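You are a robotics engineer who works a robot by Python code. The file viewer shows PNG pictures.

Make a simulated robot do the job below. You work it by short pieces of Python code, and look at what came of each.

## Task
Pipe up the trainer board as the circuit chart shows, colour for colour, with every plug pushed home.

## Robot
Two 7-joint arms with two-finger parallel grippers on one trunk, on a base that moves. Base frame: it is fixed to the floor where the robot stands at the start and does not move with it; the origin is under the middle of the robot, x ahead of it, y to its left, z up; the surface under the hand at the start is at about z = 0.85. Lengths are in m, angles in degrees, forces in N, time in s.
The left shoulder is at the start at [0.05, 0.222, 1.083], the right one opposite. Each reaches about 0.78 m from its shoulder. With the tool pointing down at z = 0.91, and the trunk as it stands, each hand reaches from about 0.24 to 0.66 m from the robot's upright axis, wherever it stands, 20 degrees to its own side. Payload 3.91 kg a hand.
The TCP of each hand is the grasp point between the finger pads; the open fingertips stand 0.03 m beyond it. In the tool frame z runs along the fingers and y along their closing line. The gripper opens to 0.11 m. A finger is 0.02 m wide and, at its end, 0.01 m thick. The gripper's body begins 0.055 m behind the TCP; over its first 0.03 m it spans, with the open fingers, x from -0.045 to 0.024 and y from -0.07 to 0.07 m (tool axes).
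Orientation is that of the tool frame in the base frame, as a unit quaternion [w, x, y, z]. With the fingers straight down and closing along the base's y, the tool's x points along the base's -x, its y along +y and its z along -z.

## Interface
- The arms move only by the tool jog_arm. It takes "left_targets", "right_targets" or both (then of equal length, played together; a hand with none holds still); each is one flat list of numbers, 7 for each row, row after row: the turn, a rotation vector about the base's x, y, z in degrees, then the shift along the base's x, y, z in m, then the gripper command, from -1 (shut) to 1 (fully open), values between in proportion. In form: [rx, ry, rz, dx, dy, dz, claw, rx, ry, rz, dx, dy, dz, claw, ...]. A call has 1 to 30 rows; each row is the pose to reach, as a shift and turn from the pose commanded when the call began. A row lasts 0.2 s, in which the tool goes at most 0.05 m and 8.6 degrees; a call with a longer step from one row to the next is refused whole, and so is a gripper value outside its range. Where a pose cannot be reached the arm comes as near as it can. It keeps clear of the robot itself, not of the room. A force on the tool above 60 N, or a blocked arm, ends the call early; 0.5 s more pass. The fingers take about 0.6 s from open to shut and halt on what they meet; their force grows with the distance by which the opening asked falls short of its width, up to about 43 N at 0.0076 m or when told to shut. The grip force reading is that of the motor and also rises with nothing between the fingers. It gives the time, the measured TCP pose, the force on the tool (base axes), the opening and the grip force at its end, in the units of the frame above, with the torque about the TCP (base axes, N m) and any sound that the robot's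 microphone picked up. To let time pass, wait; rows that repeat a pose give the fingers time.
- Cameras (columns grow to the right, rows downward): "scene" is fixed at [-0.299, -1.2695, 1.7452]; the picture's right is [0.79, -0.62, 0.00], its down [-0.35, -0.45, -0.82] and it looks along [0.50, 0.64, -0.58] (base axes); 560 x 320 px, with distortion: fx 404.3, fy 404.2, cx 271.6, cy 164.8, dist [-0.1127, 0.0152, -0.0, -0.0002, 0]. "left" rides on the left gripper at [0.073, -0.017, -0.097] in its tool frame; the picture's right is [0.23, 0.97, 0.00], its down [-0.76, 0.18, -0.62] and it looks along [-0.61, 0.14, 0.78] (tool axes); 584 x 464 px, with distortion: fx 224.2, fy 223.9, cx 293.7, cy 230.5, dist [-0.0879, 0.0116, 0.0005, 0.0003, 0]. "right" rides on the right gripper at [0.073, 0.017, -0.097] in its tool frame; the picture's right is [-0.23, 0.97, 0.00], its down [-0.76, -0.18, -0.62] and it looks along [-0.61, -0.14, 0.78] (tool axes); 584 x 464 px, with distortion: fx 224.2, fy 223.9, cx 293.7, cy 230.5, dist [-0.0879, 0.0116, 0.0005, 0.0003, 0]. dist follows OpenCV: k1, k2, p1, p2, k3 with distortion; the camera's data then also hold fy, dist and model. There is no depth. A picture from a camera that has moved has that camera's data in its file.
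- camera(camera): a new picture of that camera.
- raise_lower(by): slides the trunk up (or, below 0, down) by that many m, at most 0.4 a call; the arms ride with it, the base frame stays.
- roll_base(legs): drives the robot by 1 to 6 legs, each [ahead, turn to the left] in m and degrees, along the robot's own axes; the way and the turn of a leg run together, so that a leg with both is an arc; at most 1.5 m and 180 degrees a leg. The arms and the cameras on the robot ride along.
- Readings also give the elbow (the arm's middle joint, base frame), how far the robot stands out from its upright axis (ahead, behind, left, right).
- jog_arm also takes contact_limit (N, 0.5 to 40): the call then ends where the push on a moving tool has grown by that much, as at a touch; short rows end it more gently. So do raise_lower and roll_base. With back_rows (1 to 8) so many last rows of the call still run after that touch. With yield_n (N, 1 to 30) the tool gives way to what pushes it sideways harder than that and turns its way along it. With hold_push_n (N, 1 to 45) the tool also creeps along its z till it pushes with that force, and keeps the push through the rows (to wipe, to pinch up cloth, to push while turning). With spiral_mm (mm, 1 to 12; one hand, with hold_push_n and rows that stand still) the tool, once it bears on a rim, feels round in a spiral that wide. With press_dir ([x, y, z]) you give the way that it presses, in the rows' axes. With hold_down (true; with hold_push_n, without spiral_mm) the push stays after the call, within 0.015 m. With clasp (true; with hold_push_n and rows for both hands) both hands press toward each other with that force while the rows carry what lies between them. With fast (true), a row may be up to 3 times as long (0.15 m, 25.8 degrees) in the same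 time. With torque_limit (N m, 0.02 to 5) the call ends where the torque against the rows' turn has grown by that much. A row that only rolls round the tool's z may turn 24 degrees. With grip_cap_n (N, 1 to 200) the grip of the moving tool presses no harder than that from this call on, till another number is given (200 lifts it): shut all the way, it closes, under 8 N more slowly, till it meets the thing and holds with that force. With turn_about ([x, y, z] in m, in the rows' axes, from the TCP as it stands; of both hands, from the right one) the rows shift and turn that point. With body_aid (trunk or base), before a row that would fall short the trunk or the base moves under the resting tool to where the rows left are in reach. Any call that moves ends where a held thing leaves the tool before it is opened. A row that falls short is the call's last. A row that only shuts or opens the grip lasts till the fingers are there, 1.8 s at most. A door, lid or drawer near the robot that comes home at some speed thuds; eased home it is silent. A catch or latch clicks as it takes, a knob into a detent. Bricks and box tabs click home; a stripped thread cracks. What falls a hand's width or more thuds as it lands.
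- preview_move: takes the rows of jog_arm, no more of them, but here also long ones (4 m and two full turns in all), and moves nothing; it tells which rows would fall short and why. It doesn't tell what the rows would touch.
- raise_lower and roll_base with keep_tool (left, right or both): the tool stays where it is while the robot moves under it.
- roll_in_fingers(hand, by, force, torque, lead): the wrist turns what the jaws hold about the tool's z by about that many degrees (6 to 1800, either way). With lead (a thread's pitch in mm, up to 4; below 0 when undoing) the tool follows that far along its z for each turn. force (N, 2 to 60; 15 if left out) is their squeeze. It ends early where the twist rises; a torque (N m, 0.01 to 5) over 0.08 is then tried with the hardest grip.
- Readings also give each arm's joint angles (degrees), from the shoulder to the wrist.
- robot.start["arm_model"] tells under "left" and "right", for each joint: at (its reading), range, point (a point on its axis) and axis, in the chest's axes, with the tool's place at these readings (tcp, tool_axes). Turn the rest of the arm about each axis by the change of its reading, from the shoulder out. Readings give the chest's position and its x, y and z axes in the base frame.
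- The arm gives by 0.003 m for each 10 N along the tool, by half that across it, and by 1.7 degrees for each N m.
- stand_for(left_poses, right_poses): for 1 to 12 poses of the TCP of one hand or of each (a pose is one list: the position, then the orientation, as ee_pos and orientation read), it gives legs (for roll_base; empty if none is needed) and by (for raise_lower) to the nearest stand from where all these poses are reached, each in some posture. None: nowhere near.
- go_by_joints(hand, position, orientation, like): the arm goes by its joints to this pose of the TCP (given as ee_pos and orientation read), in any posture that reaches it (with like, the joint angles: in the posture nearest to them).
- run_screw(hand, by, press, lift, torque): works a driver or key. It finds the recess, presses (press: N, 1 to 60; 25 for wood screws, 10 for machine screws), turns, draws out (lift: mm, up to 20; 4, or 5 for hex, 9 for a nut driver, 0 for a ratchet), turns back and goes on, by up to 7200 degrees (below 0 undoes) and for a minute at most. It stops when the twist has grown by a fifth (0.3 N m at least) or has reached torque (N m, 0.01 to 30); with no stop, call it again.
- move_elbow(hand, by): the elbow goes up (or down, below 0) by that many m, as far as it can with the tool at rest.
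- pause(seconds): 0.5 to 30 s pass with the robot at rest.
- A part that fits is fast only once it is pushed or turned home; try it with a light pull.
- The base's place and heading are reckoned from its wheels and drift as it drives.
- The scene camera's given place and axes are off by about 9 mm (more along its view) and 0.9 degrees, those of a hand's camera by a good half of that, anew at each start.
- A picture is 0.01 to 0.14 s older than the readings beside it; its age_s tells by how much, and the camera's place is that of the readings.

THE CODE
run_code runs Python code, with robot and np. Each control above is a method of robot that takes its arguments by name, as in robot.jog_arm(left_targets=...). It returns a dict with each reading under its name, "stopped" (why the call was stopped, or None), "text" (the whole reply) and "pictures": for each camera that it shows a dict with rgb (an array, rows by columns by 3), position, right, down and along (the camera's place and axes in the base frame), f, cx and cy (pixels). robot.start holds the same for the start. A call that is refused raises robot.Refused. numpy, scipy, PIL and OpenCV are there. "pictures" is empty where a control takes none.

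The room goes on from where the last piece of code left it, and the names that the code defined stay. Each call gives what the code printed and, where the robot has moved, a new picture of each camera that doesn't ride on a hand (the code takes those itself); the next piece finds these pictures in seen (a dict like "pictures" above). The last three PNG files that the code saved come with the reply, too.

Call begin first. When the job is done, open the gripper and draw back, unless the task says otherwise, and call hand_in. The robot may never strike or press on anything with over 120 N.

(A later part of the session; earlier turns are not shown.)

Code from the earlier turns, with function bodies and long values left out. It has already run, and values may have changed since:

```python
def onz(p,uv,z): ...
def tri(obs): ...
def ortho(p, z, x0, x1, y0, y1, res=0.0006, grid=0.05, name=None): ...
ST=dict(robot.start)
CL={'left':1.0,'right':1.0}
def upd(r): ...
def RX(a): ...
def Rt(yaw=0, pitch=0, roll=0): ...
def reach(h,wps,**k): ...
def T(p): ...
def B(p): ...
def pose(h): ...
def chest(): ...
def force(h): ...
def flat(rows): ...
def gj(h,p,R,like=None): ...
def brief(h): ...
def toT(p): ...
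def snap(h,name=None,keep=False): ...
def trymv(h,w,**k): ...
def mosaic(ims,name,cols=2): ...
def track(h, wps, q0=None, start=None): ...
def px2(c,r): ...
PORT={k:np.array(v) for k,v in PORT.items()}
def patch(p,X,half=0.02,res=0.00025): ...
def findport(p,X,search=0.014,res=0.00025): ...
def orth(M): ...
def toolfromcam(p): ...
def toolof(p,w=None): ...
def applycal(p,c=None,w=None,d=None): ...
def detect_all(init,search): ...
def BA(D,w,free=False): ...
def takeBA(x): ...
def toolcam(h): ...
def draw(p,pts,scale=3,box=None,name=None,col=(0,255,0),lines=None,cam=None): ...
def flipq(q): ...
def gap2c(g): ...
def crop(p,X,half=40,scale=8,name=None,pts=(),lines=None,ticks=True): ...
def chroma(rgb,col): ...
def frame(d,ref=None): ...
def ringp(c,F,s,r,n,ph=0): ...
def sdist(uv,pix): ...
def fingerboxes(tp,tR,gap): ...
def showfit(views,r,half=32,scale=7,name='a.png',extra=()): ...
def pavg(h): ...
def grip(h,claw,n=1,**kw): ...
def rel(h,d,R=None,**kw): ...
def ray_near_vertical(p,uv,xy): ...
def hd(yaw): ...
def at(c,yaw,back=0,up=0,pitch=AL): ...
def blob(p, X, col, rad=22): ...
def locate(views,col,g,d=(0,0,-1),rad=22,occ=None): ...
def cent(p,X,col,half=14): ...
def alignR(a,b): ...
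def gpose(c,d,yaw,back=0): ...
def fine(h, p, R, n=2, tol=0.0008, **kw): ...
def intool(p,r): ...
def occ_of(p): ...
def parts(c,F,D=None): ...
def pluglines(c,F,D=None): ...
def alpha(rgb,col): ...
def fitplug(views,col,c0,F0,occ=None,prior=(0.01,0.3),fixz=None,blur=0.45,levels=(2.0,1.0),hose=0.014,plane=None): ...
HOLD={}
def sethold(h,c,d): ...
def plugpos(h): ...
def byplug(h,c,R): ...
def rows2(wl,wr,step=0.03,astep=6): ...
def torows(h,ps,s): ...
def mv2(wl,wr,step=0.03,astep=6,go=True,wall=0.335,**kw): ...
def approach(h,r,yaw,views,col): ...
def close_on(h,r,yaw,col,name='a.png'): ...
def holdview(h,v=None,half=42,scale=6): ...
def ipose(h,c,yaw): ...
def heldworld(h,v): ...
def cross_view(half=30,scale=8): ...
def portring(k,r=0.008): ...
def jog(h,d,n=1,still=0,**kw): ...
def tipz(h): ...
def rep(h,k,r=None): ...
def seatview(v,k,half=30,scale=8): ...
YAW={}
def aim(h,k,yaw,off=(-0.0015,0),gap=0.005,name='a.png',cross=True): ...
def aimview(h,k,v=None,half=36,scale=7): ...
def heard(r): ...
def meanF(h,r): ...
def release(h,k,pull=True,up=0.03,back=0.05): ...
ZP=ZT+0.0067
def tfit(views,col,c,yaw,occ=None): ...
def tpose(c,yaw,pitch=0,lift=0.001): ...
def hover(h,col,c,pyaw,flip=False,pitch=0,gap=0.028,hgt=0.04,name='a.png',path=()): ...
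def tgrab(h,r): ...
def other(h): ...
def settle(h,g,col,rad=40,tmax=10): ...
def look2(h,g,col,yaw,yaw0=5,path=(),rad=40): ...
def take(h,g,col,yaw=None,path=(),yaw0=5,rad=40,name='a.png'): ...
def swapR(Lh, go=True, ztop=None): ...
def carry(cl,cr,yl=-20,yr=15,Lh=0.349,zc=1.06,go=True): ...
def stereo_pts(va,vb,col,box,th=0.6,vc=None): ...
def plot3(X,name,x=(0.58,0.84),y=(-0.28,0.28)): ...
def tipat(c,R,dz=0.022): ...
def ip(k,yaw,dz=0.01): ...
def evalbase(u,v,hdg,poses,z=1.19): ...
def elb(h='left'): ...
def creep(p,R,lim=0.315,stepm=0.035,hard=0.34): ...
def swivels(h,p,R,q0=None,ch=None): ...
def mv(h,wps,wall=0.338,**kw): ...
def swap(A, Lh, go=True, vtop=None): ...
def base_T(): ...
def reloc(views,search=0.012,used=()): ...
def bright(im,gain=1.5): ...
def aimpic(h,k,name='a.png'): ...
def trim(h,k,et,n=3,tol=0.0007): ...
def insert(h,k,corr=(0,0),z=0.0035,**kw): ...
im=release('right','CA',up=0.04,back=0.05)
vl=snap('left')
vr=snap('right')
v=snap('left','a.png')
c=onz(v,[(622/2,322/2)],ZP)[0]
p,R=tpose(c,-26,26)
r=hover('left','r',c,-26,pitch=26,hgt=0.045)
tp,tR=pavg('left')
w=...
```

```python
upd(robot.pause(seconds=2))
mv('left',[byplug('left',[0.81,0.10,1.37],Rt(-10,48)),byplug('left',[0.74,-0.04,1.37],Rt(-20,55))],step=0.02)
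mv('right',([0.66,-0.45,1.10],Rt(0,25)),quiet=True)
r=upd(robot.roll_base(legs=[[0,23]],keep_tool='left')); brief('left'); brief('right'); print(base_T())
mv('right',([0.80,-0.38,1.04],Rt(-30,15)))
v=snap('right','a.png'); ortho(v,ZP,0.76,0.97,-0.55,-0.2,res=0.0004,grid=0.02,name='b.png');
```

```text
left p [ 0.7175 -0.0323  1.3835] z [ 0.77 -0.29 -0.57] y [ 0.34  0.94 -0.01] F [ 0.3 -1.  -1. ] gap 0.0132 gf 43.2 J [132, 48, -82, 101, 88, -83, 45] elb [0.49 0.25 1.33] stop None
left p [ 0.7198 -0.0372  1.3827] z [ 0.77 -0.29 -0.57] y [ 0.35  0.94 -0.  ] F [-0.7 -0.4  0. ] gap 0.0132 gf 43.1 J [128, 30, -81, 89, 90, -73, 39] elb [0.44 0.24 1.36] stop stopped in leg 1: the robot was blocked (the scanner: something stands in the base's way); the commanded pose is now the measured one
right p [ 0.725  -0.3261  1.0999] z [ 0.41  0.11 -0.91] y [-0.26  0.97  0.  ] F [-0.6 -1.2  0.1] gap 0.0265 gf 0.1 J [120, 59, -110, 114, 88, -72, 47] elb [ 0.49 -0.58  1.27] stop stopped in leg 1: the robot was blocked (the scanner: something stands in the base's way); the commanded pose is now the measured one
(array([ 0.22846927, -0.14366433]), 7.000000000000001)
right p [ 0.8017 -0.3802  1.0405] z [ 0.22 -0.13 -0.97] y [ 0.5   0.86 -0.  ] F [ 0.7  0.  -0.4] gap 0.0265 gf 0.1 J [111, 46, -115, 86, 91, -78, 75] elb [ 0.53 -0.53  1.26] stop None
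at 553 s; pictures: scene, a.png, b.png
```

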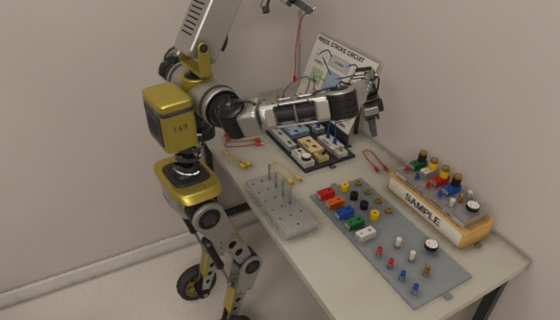

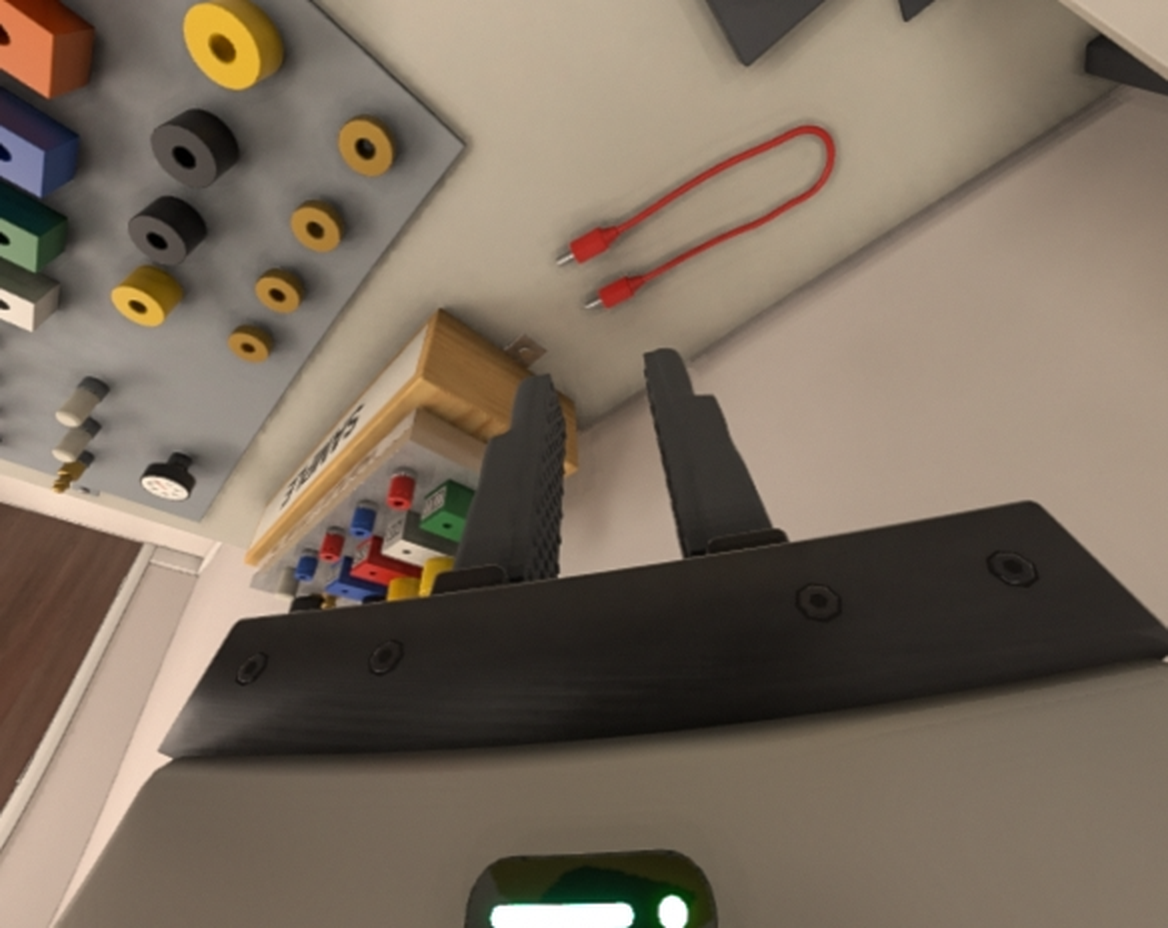

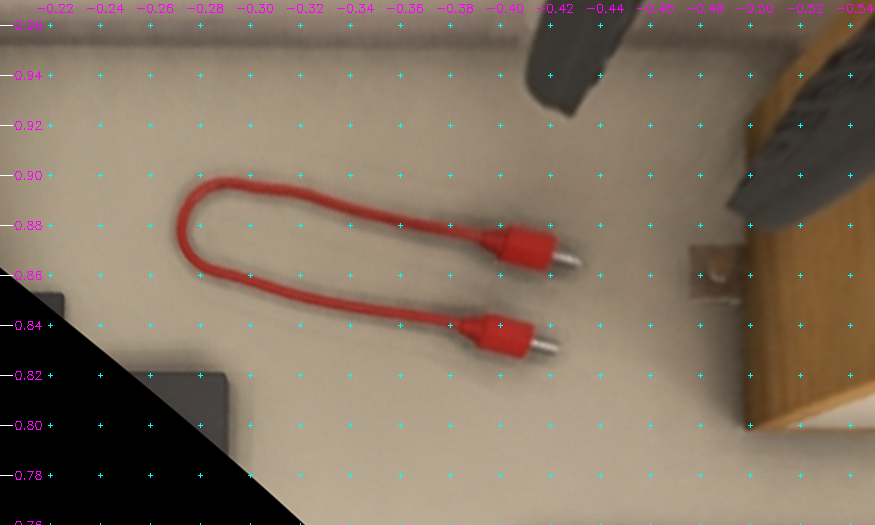

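```python
r=hover('right','r',(0.836,-0.402),-100,pitch=0,path=[([0.82,-0.39,1.02],Rt(-95,0))])
```

```text
right p [ 0.8343 -0.4024  0.9209] z [-0.   -0.01 -1.  ] y [ 0.99 -0.17 -0.  ] F [ 0.4 -0.5 -0.4] gap 0.0275 gf 0.1 J [92, 37, -114, 56, 104, -72, 123] elb [ 0.57 -0.49  1.19] stop None
table plug [ 0.8356 -0.4042  0.8567] yaw -104.6 err 0.071
at 556 s; pictures: scene, a.png
```

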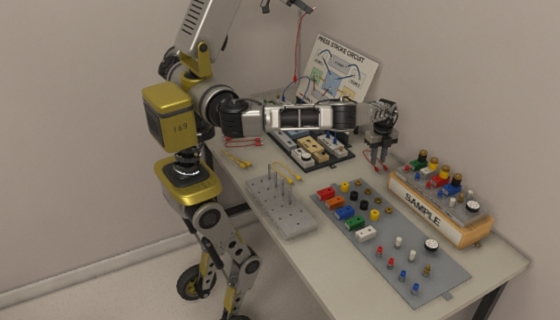

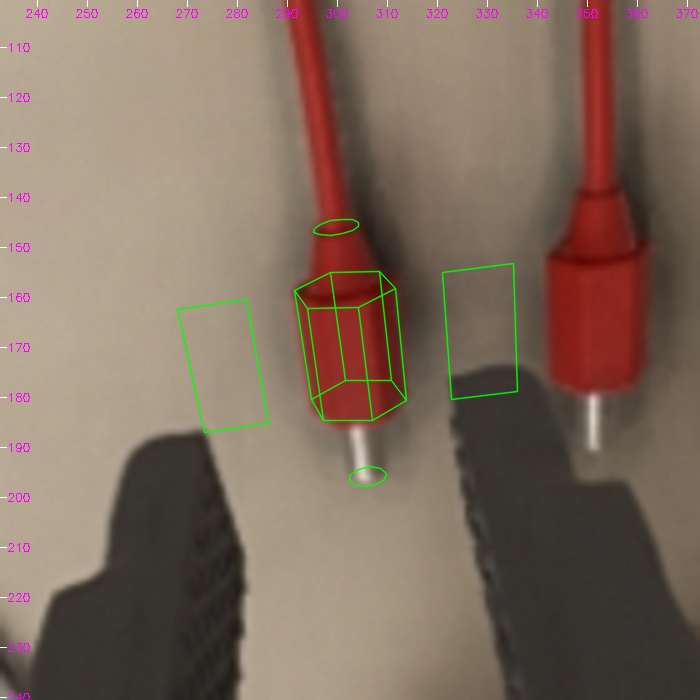

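```python
r['tyaw']=-101
assert tgrab('right',r)
mv('right',[byplug('right',[0.84,-0.395,0.97],Rt(-90,3)),byplug('right',[0.845,-0.40,1.10],Rt(-50,15)),byplug('right',[0.85,-0.40,1.20],Rt(-20,35)),byplug('right',[0.82,-0.40,1.31],Rt(0,50)),byplug('right',[0.74,-0.40,1.32],Rt(0,55))],step=0.02,astep=5)
upd(robot.pause(seconds=1.5))
r=upd(robot.roll_base(legs=[[0,-base_T()[1]],[-0.102,0]])); brief('left'); brief('right'); print(base_T())
```

```text
fine err [ 1.4  1.9 -1.1] deg 0.44
down [ 3.5 -1.3 -0.9] False
right p [ 0.8402 -0.4053  0.8814] z [ 0.01 -0.   -1.  ] y [ 0.98 -0.2   0.01] F [0.  0.  0.4] gap 0.0133 gf 43.0 J [87, 34, -113, 50, 104, -69, 122] elb [ 0.57 -0.48  1.17] stop None
hold right [0.0001 0.     0.0245] alpha -90.0
right p [ 0.7183 -0.4004  1.3323] z [ 0.82 -0.01 -0.57] y [ 0.    1.   -0.01] F [-0.4 -0.9 -0.7] gap 0.0133 gf 42.8 J [145, 65, -102, 112, 81, -83, 51] elb [ 0.42 -0.61  1.3 ] stop None
left p [ 0.6253 -0.0989  1.3834] z [ 0.72 -0.38 -0.57] y [ 0.47  0.88 -0.  ] F [ 0.1 -0.5 -0.7] gap 0.0132 gf 42.8 J [127, 30, -81, 89, 90, -73, 39] elb [0.39 0.21 1.36] stop None
right p [ 0.5809 -0.4601  1.3329] z [ 0.81 -0.11 -0.57] y [ 0.13  0.99 -0.01] F [-0.7 -0.5  0. ] gap 0.0133 gf 43.1 J [145, 65, -102, 112, 81, -83, 51] elb [ 0.26 -0.63  1.31] stop None
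(array([ 0.12323066, -0.14734047]), 0.0)
at 572 s; pictures: scene
```

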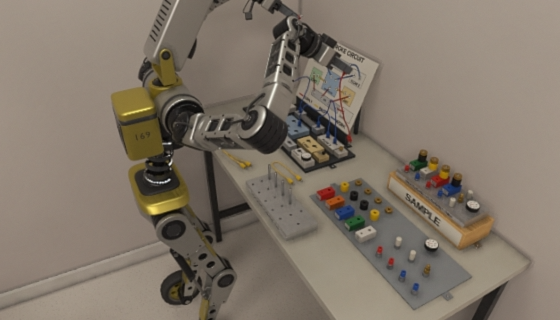

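```python
mv('right',[byplug('right',[0.52,-0.66,1.32],Rt(-20,55)),byplug('right',[0.45,-0.83,1.28],Rt(-30,50))],step=0.025,quiet=True)
upd(robot.pause(seconds=2))
w=[byplug('right',[0.445,-0.83,1.15],Rt(-10,30)),byplug('right',[0.44,-0.76,1.08],Rt(30,15)),byplug('right',[0.44,-0.67,0.98],Rt(70,5)),byplug('right',[0.44,-0.615,0.885],Rt(90,0))]
print(reach('right',w))
mv('right',w,step=0.02,astep=6)
crop(snap('scene'),(345,260),55,7,'a.png'); snap('right','b.png');
```

```text
(True, 'every row is in reach')
right p [ 0.4385 -0.6143  0.9077] z [ 0.  0. -1.] y [-1.  0.  0.] F [-0.3 -0.7 -0.5] gap 0.0133 gf 44.0 J [114, 95, -130, 108, 82, -75, -75] elb [ 0.17 -0.67  1.18] stop None
at 587 s; pictures: scene, a.png, b.png
```

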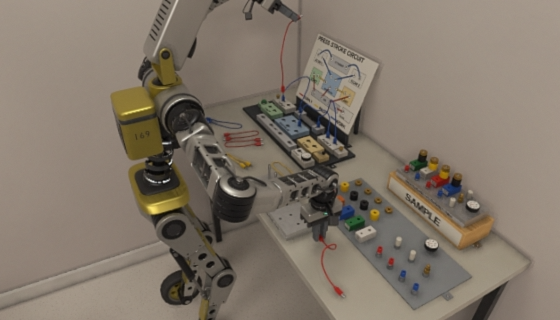

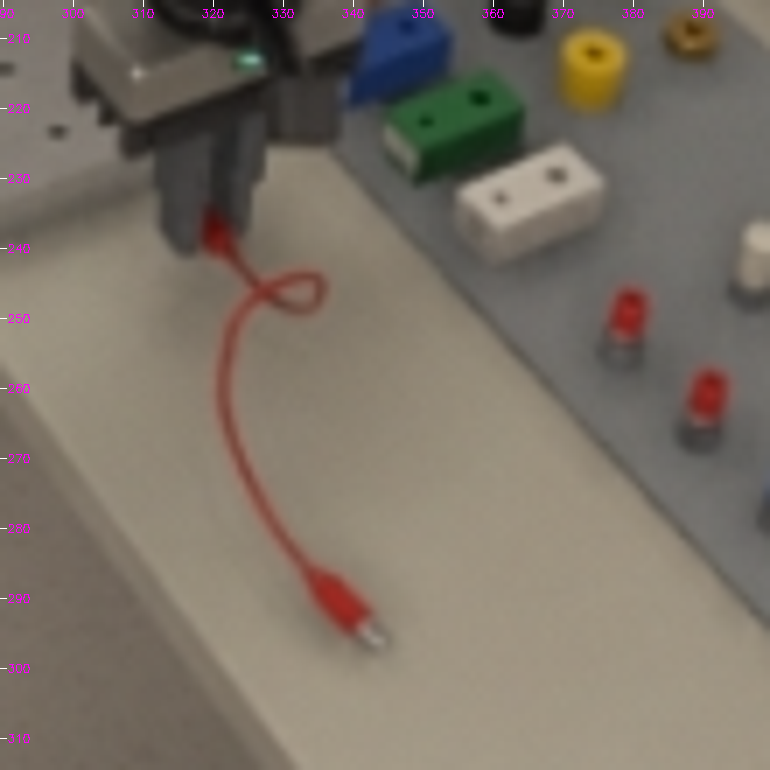

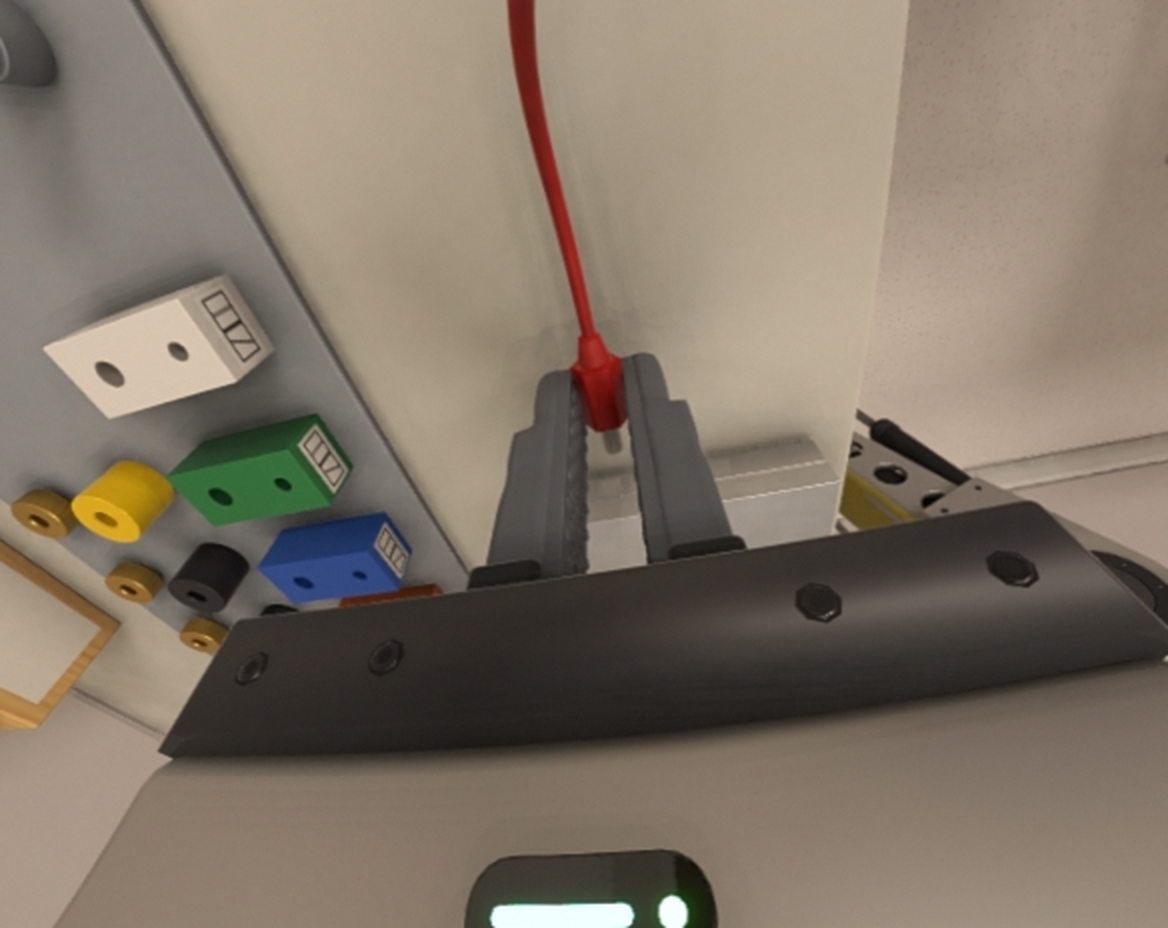

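```python
jog('right',[0,0,-0.028],8,contact_limit=3); jog('right',[0,0,0.001],1); grip('right',gap2c(0.03),2); HOLD.pop('right')
rel('right',[0,0,0.04],quiet=True)
mv('right',[([0.50,-0.60,1.0],Rt(60,5)),([0.58,-0.52,1.06],Rt(20,15)),([0.62,-0.44,1.08],Rt(15,25))])
mv('left',[byplug('left',[0.565,-0.05,1.30],Rt(-30,50))],step=0.02,quiet=True)
upd(robot.pause(seconds=2))
w=[byplug('left',[0.565,-0.045,1.15],Rt(-50,35)),byplug('left',[0.53,-0.10,1.08],Rt(-90,20)),byplug('left',[0.485,-0.17,0.98],Rt(-115,10)),byplug('left',[0.465,-0.205,0.89],Rt(-115,5))]
print(reach('left',w))
```

```text
right p [ 0.4421 -0.6146  0.8826] z [-0.  0. -1.] y [-1.  0.  0.] F [ 0.5 -0.   0.2] gap 0.0307 gf 0.1 J [110, 92, -133, 106, 83, -68, -74] elb [ 0.18 -0.67  1.18] stop None
right p [ 0.6194 -0.44    1.0807] z [ 0.41  0.11 -0.91] y [-0.26  0.97  0.  ] F [ 0.1 -0.6  0.1] gap 0.0307 gf 0.1 J [115, 65, -110, 106, 90, -67, 26] elb [ 0.31 -0.63  1.25] stop None
(True, 'every row is in reach')
at 598 s; pictures: scene
```

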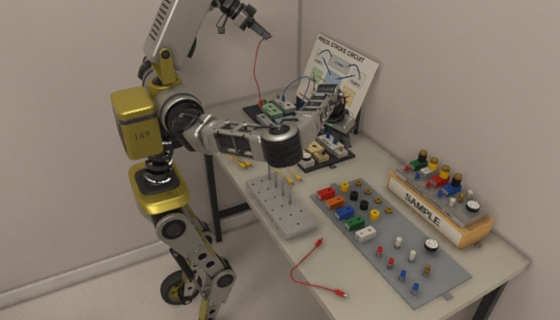

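```python
w=[byplug('left',[0.565,-0.045,1.15],Rt(-50,38)),byplug('left',[0.535,-0.10,1.08],Rt(-90,30)),byplug('left',[0.49,-0.17,0.98],Rt(-115,26)),byplug('left',[0.465,-0.21,0.885],Rt(-115,26))]
mv('left',w,step=0.02,astep=6)
jog('left',[0,0,-0.03],8,contact_limit=3); jog('left',[0,0,0.001],1); grip('left',gap2c(0.03),2); HOLD.pop('left')
rel('left',[0,0.0,0.06],quiet=True)
mv('left',[([0.50,-0.12,1.04],Rt(-70,10)),([0.54,0.0,1.05],Rt(0,-8))])
v=snap('left'); ortho(v,0.855,0.33,0.62,-0.36,0.38,res=0.0005,name='a.png');
```

```text
left p [ 0.4678 -0.2018  0.9113] z [-0.18 -0.4  -0.9 ] y [ 0.91 -0.42  0.  ] F [-0.7  0.1 -0.3] gap 0.0132 gf 42.5 J [79, 19, -99, 101, 92, -58, -36] elb [0.46 0.16 1.14] stop None
left p [ 0.4692 -0.2012  0.8826] z [-0.18 -0.4  -0.9 ] y [ 0.91 -0.42  0.  ] F [ 0.4 -0.2 -0.8] gap 0.0303 gf 0.1 J [77, 18, -101, 99, 91, -55, -38] elb [0.45 0.15 1.12] stop None
left p [ 5.3670e-01 -1.0000e-04  1.0539e+00] z [-0.14 -0.   -0.99] y [-0.01  1.   -0.  ] F [0.9 0.9 0.3] gap 0.0304 gf 0.1 J [107, 38, -104, 102, 110, -88, 62] elb [0.41 0.24 1.26] stop None
at 614 s; pictures: scene, a.png
```

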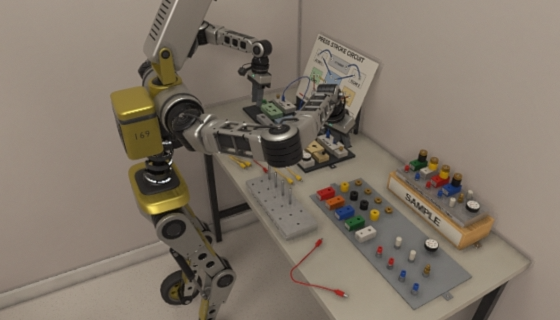

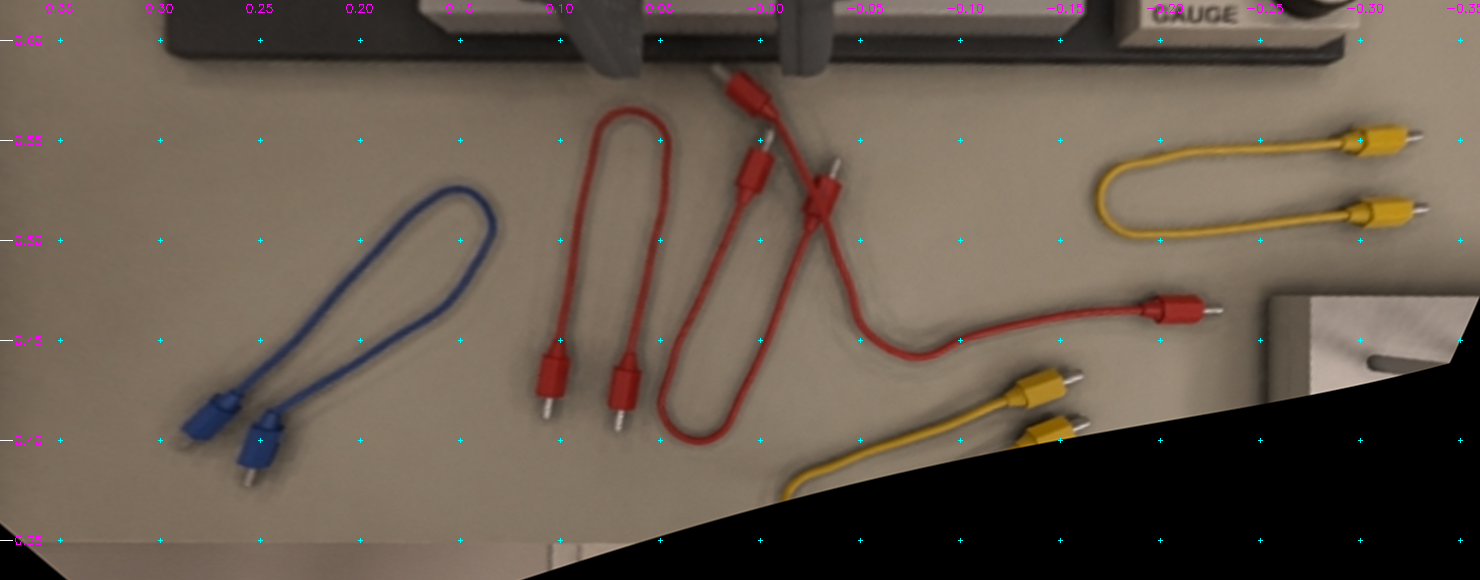

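```python
ch=np.array([0.494,0.138,0.853])
p,R=tpose(ch,-22,0)
print([np.round(x[1][3],3).tolist() for x in track('left',[(p+[0,0,0.04],R),(p,R)])])
CL['left']=gap2c(0.022)
upd(robot.move_elbow(hand='left',by=0.06))
mv('left',(p+[0,0,0.04],R))
v=snap('left')
def foot(c,yaw,gap,z): return [np.array([np.array([c[0],c[1],z])+a*hd(yaw)+s*b*hd(yaw+90) for a,b in((-.01,gap/2),(.01,gap/2),(.01,gap/2+.01),(-.01,gap/2+.01),(-.01,gap/2))]) for s in(1,-1)]
crop(v,ch,70,5,'a.png',pts=[ch],lines=foot(ch,-22,0.022,0.853));
```

```text
[[0.395, 0.269, 1.25], [0.377, 0.291, 1.237], [0.357, 0.311, 1.224], [0.334, 0.328, 1.212], [0.311, 0.342, 1.202], [0.316, 0.339, 1.196], [0.321, 0.336, 1.19]]
left p [0.4953 0.1416 0.9217] z [ 0.  0. -1.] y [0.37 0.93 0.  ] F [-0.3  0.  -0.4] gap 0.0225 gf 0.0 J [105, 65, -125, 118, 86, -68, 30] elb [0.31 0.34 1.22] stop None
at 617 s; pictures: scene, a.png
```

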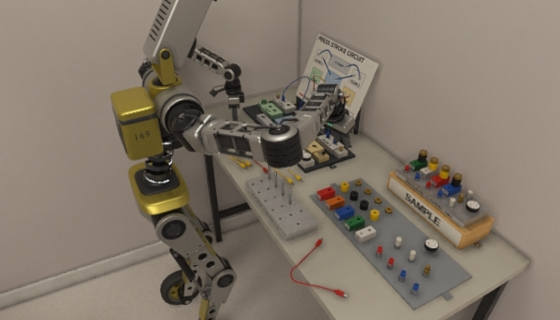

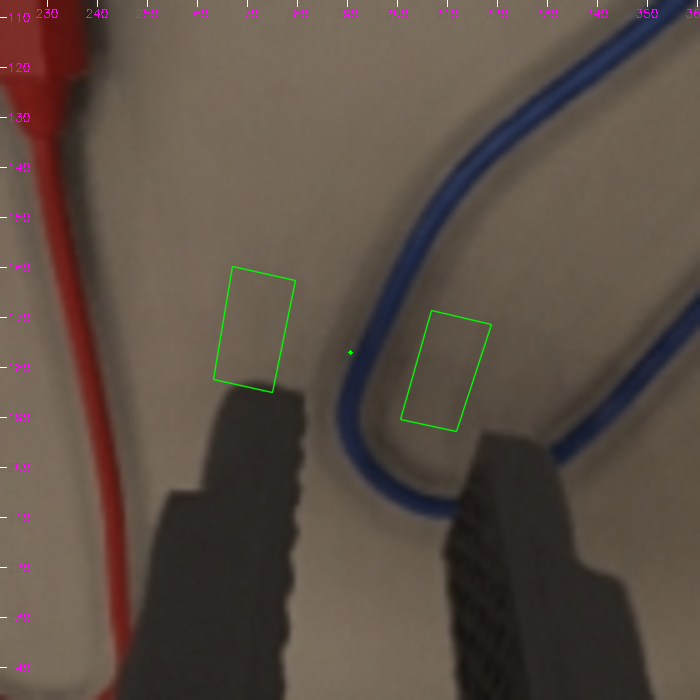

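```python
fine('left',p+[0,0.001,0.016],R,n=1)
jog('left',[0,0,-0.021],8,contact_limit=3); a,_=pavg('left'); print(a,ST['stopped'])
jog('left',[0,0,0.0005],1); grip('left',-1,6,grip_cap_n=12)
HOLD['left']=(np.array([0,0,0.027]),np.array([-1.,0,0]))
mv('left',[byplug('left',[0.51,0.115,0.90],Rt(-25,0)),byplug('left',[0.53,0.09,1.0],Rt(-35,3)),byplug('left',[0.55,0.05,1.10],Rt(-55,8)),byplug('left',[0.57,-0.02,1.17],Rt(-75,12)),byplug('left',[0.585,-0.11,1.21],Rt(-90,15))],step=0.02,astep=5,wall=0.343)
crop(snap('scene'),(270,90),55,7,'a.png');
```

```text
fine err [ 0.9 -1.8 -0.7] deg 0.23
[0.49544876 0.1375861  0.87888923] stopped in row 8 (left hand): the force on the tool changed by as much as was asked; the commanded pose now lies on the row's line, as far along as the tool got
left p [0.4952 0.138  0.8796] z [-0.  0. -1.] y [ 0.38  0.93 -0.  ] F [0.1 0.8 0.2] gap 0.0037 gf 12.7 J [98, 62, -125, 115, 82, -64, 32] elb [0.33 0.33 1.2 ] stop None
left p [ 0.5827 -0.1054  1.2392] z [ 0.   -0.26 -0.97] y [1. 0. 0.] F [0.1 0.7 0.1] gap 0.0037 gf 12.9 J [119, 22, -89, 76, 122, -94, -30] elb [0.42 0.17 1.33] stop None
at 629 s; pictures: scene, a.png
```

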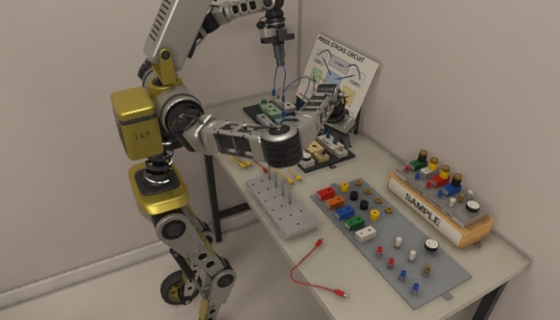

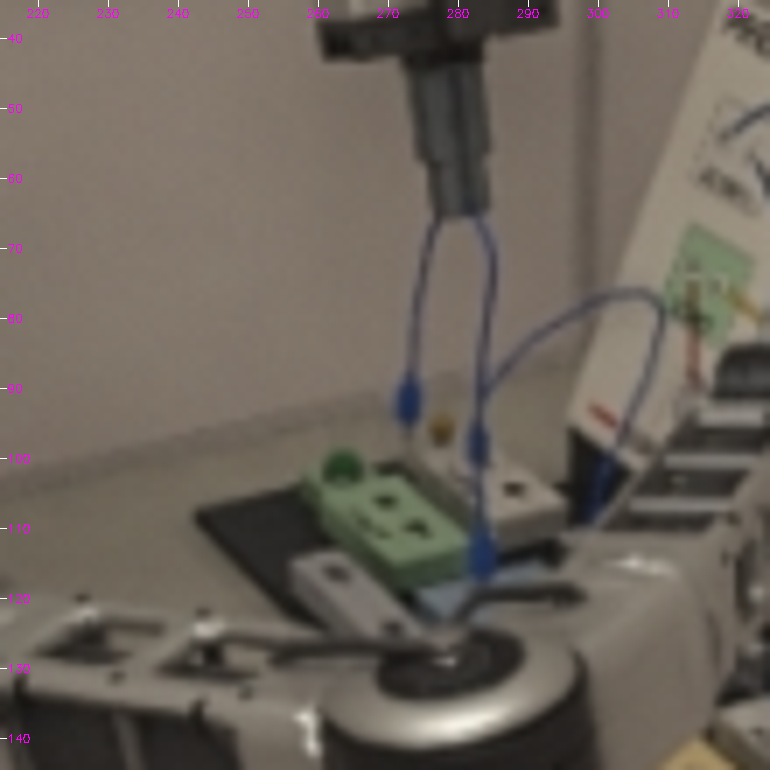

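```python
g=np.array([0.585,-0.15,1.02])
r,vs=look2('right',g,'b',65,rad=32,path=[([0.56,-0.32,1.06],Rt(35,33))])
mosaic([draw(v,[g],1.4,(100,60,500,300),lines=pluglines(r['c'],r['F'])) for v in vs],'a.png')
```

```text
settled after 3 px 340 233 s 0.56
plug [ 0.58   -0.1267  1.0338] d [-0.085 -0.101 -0.991] tilt 7.6 err 0.250
guess off [-5. 23. 14.]
at 637 s; pictures: scene, a.png
```

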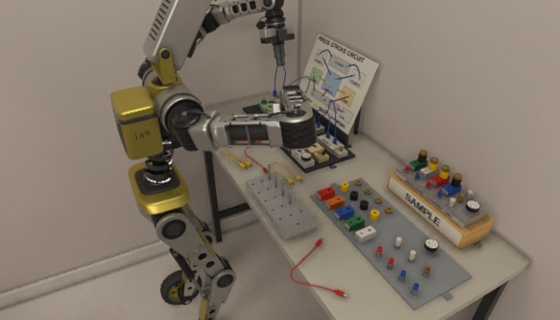

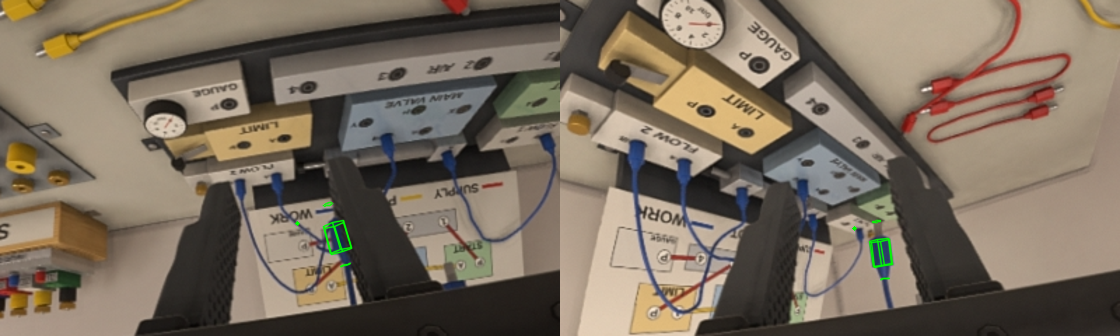

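```python
take('right',r['c']+[0,0,0.003],'b',rad=18)
```

```text
settled after 3 px 314 219 s 0.78
plug [ 0.5816 -0.1244  1.0319] d [-0.034  0.032 -0.999] tilt 2.7 err 0.131
guess off [ 2.  2. -5.]
fine err [0.3 1.6 2. ] deg 0.30
moved [-0.3  0.4  1. ] d [-0.011  0.051 -0.999] err 0.151 in tool [[0.0067, 0.0, 0.0252], [0.5501, -0.0134, 0.835]]
fine err [ 0. -1.  0.] deg 0.30
right p [ 0.5779 -0.1357  1.0564] z [ 0.23  0.56 -0.79] y [-0.9   0.42  0.03] F [0.3 0.1 0.7] gap 0.0134 gf 43.0 J [105, 32, -105, 107, 96, -42, 11] elb [ 0.43 -0.51  1.25] stop None
hold right [0.0044 0.     0.0259] alpha 35.2
at 649 s; pictures: scene, a.png
```

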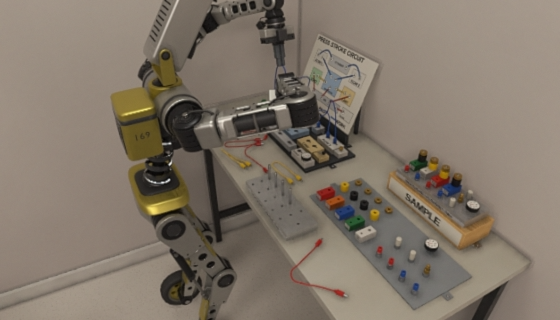

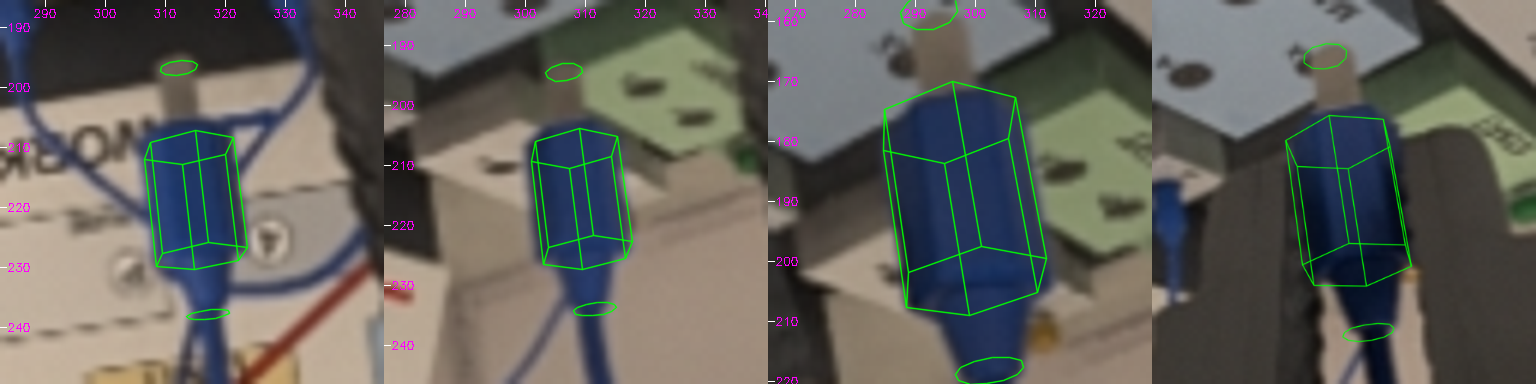

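```python
wr=[byplug('right',[0.582,-0.165,1.10],Rt(70,32)),byplug('right',[0.58,-0.205,1.19],Rt(75,27)),byplug('right',[0.58,-0.21,1.274],Rt(80,22))]
wl=[byplug('left',[0.585,-0.075,1.21],Rt(-90,18)),byplug('left',[0.582,-0.06,1.19],Rt(-90,22)),byplug('left',[0.58,-0.075,1.17],Rt(-90,22))]
mv2(wl,wr,step=0.02)
grip('left',gap2c(0.04),2,grip_cap_n=200); HOLD.pop('left')
mv('left',[([0.58,-0.03,1.21],Rt(-85,22)),([0.57,0.0,1.10],Rt(-55,30))],quiet=True)
g=plugpos('right')+[0.005,0.045,-0.27]
take('left',g,'b')
```

```text
span 0.130..0.170 end 0.170; rows 14 left elbow v 0.230
left p [ 0.5829 -0.0643  1.1925] z [-0.   -0.37 -0.93] y [ 1. -0. -0.] F [-0.5  0.2  0.8] gap 0.0037 gf 13.4 J [113, 34, -90, 88, 121, -86, -33] elb [0.41 0.23 1.29] stop None
right p [ 0.5772 -0.2166  1.3   ] z [ 0.07  0.37 -0.93] y [-0.98  0.18 -0.01] F [-0.   0.2 -1.6] gap 0.0134 gf 42.3 J [125, 27, -89, 75, 127, -93, -24] elb [ 0.4  -0.49  1.35] stop None
left p [ 0.5831 -0.0641  1.1922] z [-0.   -0.38 -0.93] y [ 1.  0. -0.] F [ 0.3 -0.3 -0.1] gap 0.0407 gf 0.0 J [113, 34, -90, 88, 121, -86, -33] elb [0.41 0.23 1.3 ] stop None
settled after 4 px 297 222 s 0.78
plug [ 0.5785 -0.1542  1.0009] d [-0.018 -0.    -1.   ] tilt 1.0 err 0.156
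guess off [-5. 12. -3.]
fine err [2.1 1.3 0.1] deg 0.15
moved [ 0.8 -0.1  0.2] d [-0.005 -0.01  -1.   ] err 0.152 in tool [[0.0043, -0.0013, 0.0261], [0.5636, 0.0101, 0.826]]
fine err [-0.   0.8 -0.9] deg 0.18
left p [ 0.5758 -0.1438  1.0239] z [ 0.24 -0.53 -0.81] y [ 0.91  0.42 -0.01] F [0.3 0.2 0.8] gap 0.013 gf 43.2 J [101, 33, -106, 108, 89, -43, 12] elb [0.43 0.22 1.23] stop None
hold left [0.0038 0.     0.0251] alpha 35.0
at 667 s; pictures: scene, a.png
```

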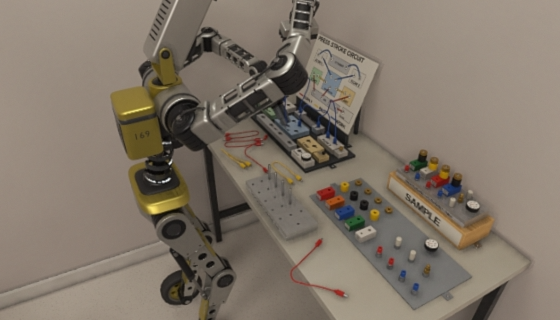

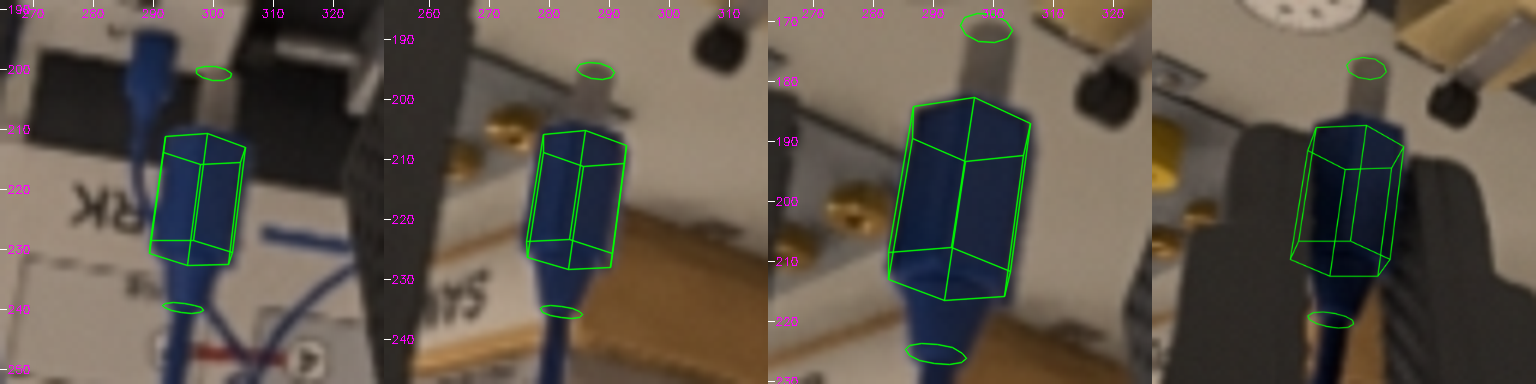

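```python
mv2([ipose('left',[0.60,-0.08,1.04],-50),ipose('left',[0.66,-0.03,1.08],-25)],[ipose('right',[0.60,-0.235,1.18],62),ipose('right',[0.66,-0.22,1.08],30)])
r=upd(robot.roll_base(legs=[[0.055,0],[0,25]],keep_tool='both')); print(r['stopped'],base_T())
mv2([ipose('left',[0.68,0.17,1.04],-5)],[ipose('right',[0.67,-0.01,1.04],22)])
upd(robot.pause(seconds=0.5)); vl=snap('left'); vr=snap('right'); reloc([vl,vr])
mosaic([vl['rgb'][:330],vr['rgb'][:330]],'b.png')
mv2([ipose('left',[0.76,0.172,0.99],-3),ipose('left',[0.774,0.172,0.94],-3)],[ipose('right',[0.72,0.0,1.02],22),ipose('right',[0.725,0.005,0.975],22)])
aim('left','F1A',-3,off=(0.0005,-0.001)); aimpic('left','F1A')
```

```text
span 0.184..0.253 end 0.190; rows 10 left elbow v 0.267
left p [ 0.6467 -0.0226  1.1044] z [ 0.52 -0.24 -0.82] y [ 0.42  0.91 -0.  ] F [-0.1  0.3  0.9] gap 0.013 gf 42.8 J [114, 43, -107, 107, 83, -58, 44] elb [0.39 0.27 1.28] stop None
right p [ 0.6483 -0.225   1.1009] z [ 0.5   0.29 -0.82] y [-0.5   0.86 -0.  ] F [-0.1  0.5  0. ] gap 0.0134 gf 43.0 J [116, 35, -110, 103, 86, -52, 42] elb [ 0.41 -0.52  1.3 ] stop None
None (array([ 0.18114507, -0.14443848]), 24.8)
span 0.180..0.189 end 0.180; rows 8 left elbow v 0.311
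left p [0.6694 0.172  1.0648] z [ 0.57 -0.04 -0.82] y [0.09 1.   0.01] F [-1.1 -0.1 -0.9] gap 0.0129 gf 42.8 J [105, 32, -106, 90, 84, -52, 34] elb [0.31 0.31 1.25] stop None
right p [ 0.6602 -0.013   1.0613] z [ 0.54  0.21 -0.82] y [-0.37  0.93 -0.  ] F [-0.2  0.1  0.5] gap 0.0134 gf 42.3 J [113, 28, -112, 112, 68, -71, 92] elb [ 0.6  -0.33  1.3 ] stop None
n 16 of 16 shift mm [ 1.1 -0.8] turn -0.10 rms 0.70
span 0.178..0.179 end 0.178; rows 6 left elbow v 0.301
left p [0.7617 0.172  0.9629] z [ 0.57 -0.04 -0.82] y [ 0.05  1.   -0.01] F [ 0.3 -0.1 -0.2] gap 0.0129 gf 42.8 J [89, 13, -106, 56, 87, -43, 21] elb [0.38 0.24 1.19] stop None
right p [ 7.1260e-01 -9.0000e-04  1.0018e+00] z [ 0.53  0.22 -0.82] y [-0.38  0.93  0.  ] F [-0.6 -0.9 -0.8] gap 0.0134 gf 43.4 J [104, 26, -115, 100, 62, -63, 88] elb [ 0.61 -0.32  1.26] stop None
fine err [1.2 1.3 0.2] deg 0.58
tip-port mm [1.5 0.1 5.2] F [-0.   0.1  0.1] gap 0.0129 | None | []
at 682 s; pictures: scene, b.png, a.png
```

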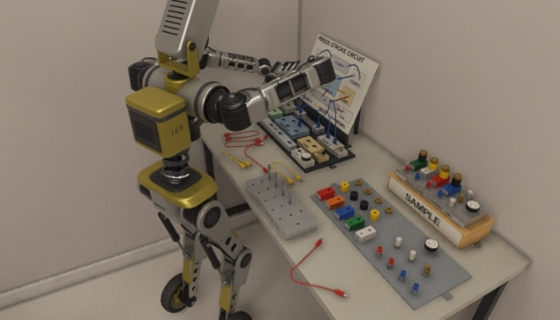

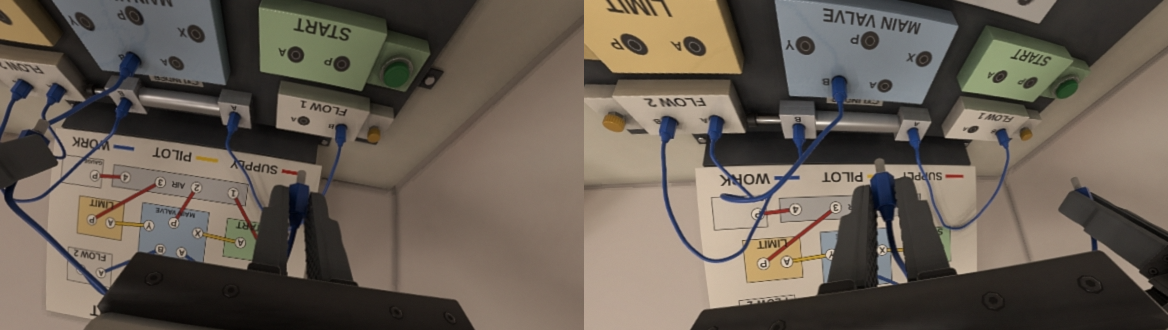

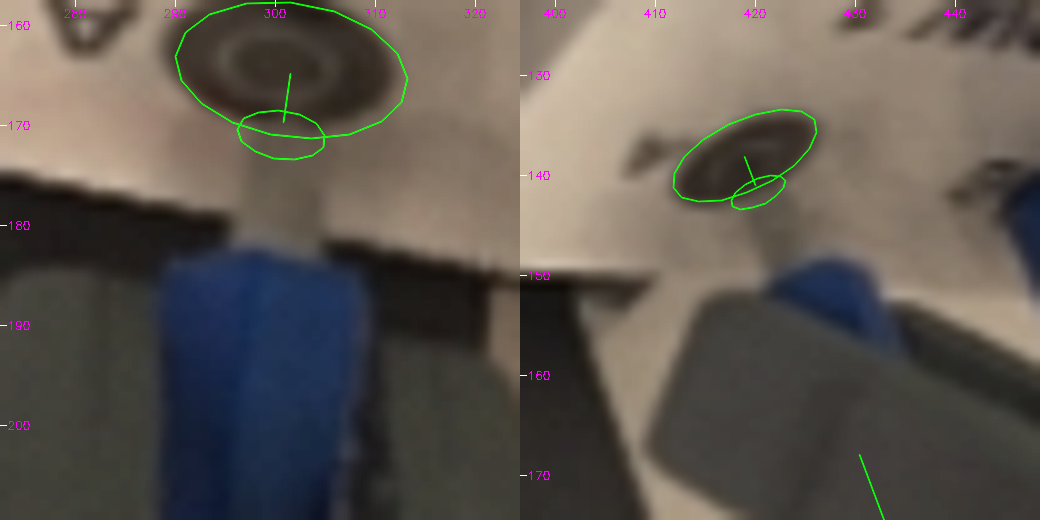

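```python
assert insert('left','F1A',(0.0003,-0.0013))
im=release('left','F1A',up=0.04,back=0.05)
mv('left',([0.70,0.19,1.0],Rt(-15,32)),quiet=True)
aim('right','MA',18,off=(-0.001,-0.0012)); aimpic('right','MA')
mosaic([im,snap('left')['rgb']],'b.png')
```

```text
trim e [ 2.1 -1.9  3.8] target [ 1.7 -1.2  3.5]
ON THE RIM
F1A NOT OK [] e [ 1.9 -0.5  0. ] [((-0.1), 'touch'), ((0.1), [1, 1, 3]), ((0.4), [-2, 1, 6]), ((0.0), [-2, 0, 10])]
Traceback (most recent call last):
  File "code114", line 2, in <module>
    assert insert('left','F1A',(0.0003,-0.0013))
           ~~~~~~^^^^^^^^^^^^^^^^^^^^^^^^^^^^^^^
AssertionError
at 688 s; pictures: scene
```

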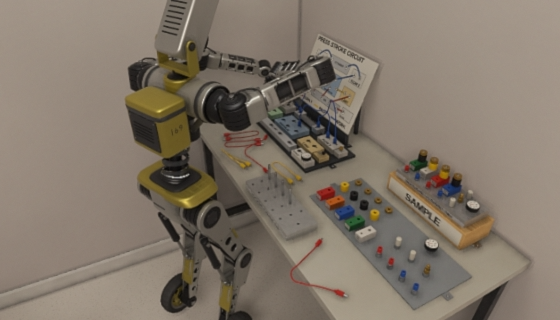

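```python
aimpic('left','F1A')
jog('left',[0,0,0.005],2,1); rep('left','F1A')
```

```text
tip-port mm [ 1.8 -0.4  0.3] F [1.5 1.1 2.1] gap 0.0128 | None | []
at 688 s; pictures: scene, a.png
```

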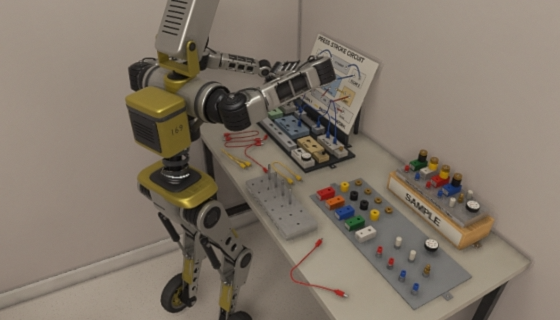

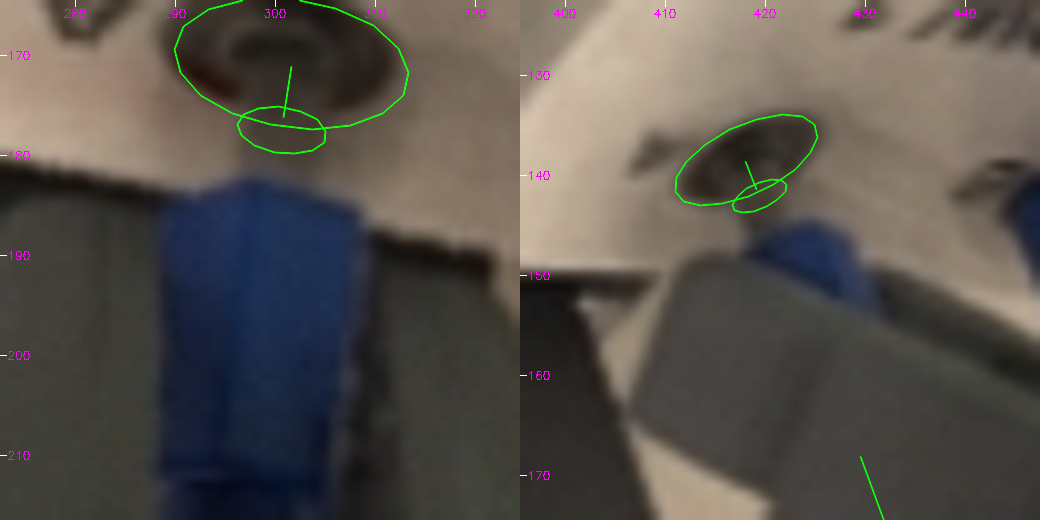

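```python
jog('left',[-0.0012,-0.0005,0.0005],1,1)
def spiral(h,k,mm=3,f=17):
    r=upd(robot.jog_arm(**{h+'_targets':[0,0,0,0,0,0,CL[h]]*3},hold_push_n=f,spiral_mm=mm,press_dir=[0,0,-1]))
    print([l for l in r['text'].split('\n') if not l.startswith(('left_','right_','time','trunk','robot x','stands','chest','stops','left joints','right joints'))])
    e=rep(h,k); return r,e
r,e=spiral('left','F1A')
```

```text
['the left tool went since the first touch: [-0.0004, 0.0001, -0.0064]', 'heard: snap', 'stopped in row 3 (left hand): it sank and bears again, or is held from two sides; the commanded pose is now the measured one']
tip-port mm [  0.5  -1.3 -11.6] F [-3.1 -0.3  1.9] gap 0.0128 | stopped in row 3 (left hand): it sank and bears again, or is held from two sides; the commanded pose is now the measured one | ['heard: snap']
at 692 s; pictures: scene
```

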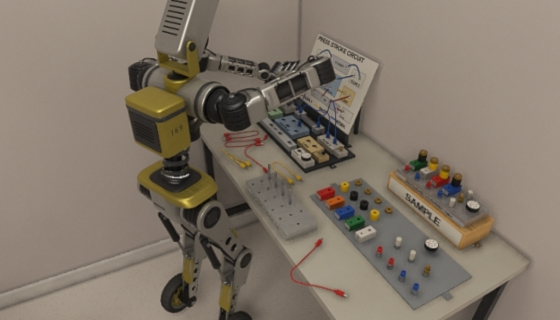

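```python
def pushhome(h,k,snd,fmax=17):
    log=[]
    for i in range(16):
        F=force(h); r=jog(h,[0,0,-0.003 if F[2]<12 else -0.002],1,2); snd+=heard(r); F=force(h); e=tipz(h)-PORT[k]
        log.append('%.1f:%d'%(e[2]*1000,F[2]))
        if r['stopped'] or np.hypot(F[0],F[1])>12: break
        if F[2]>fmax and (snd or F[2]>fmax+6): break
    ok=bool(snd) and e[2]<-0.009 and F[2]>fmax-1
    print(k,'ok' if ok else 'NOT OK',snd,'e',np.round(e*1000,1),'F',np.round(F,1),' '.join(log)); return ok
def insert(h,k,corr=(0,0),z=0.0035):
    yaw=YAW[h]; e=tipz(h)-PORT[k]; et=e+corr[0]*hd(yaw)+corr[1]*hd(yaw+90); et[2]=z
    trim(h,k,et)
    e=tipz(h)-PORT[k]; r=jog(h,[0,0,-(e[2]+0.005)],7,contact_limit=4); snd=heard(r); e=tipz(h)-PORT[k]
    print('first',np.round(e*1000,1),'touch' if r['stopped'] else 'free')
    if e[2]>-0.0035:
        r,e=spiral(h,k,3.5); snd+=heard(r)
        if e[2]>-0.003: print('NOT FOUND'); return False
    return pushhome(h,k,snd)
assert pushhome('left','F1A',['snap before'])
im=release('left','F1A',up=0.04,back=0.05)
mv('left',([0.70,0.19,1.0],Rt(-15,32)),quiet=True)
aim('right','MA',18,off=(-0.001,-0.0012)); aimpic('right','MA')
mosaic([im,snap('left')['rgb']],'b.png')
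```

```text
F1A ok ['snap before'] e [  0.3  -1.7 -11.8] F [-6.7 -0.4 18.5] -11.8:7 -11.9:12 -11.9:16 -11.8:18
pull -4.3 N: depth -11.8 -> -11.7; F now [-3.  -2.6  0.2]
fine err [-0.7  2.6  0.1] deg 0.35
tip-port mm [-1.3  1.4  5.1] F [0.2 0.4 0.2] gap 0.0134 | None | []
at 706 s; pictures: scene, a.png, b.png
```

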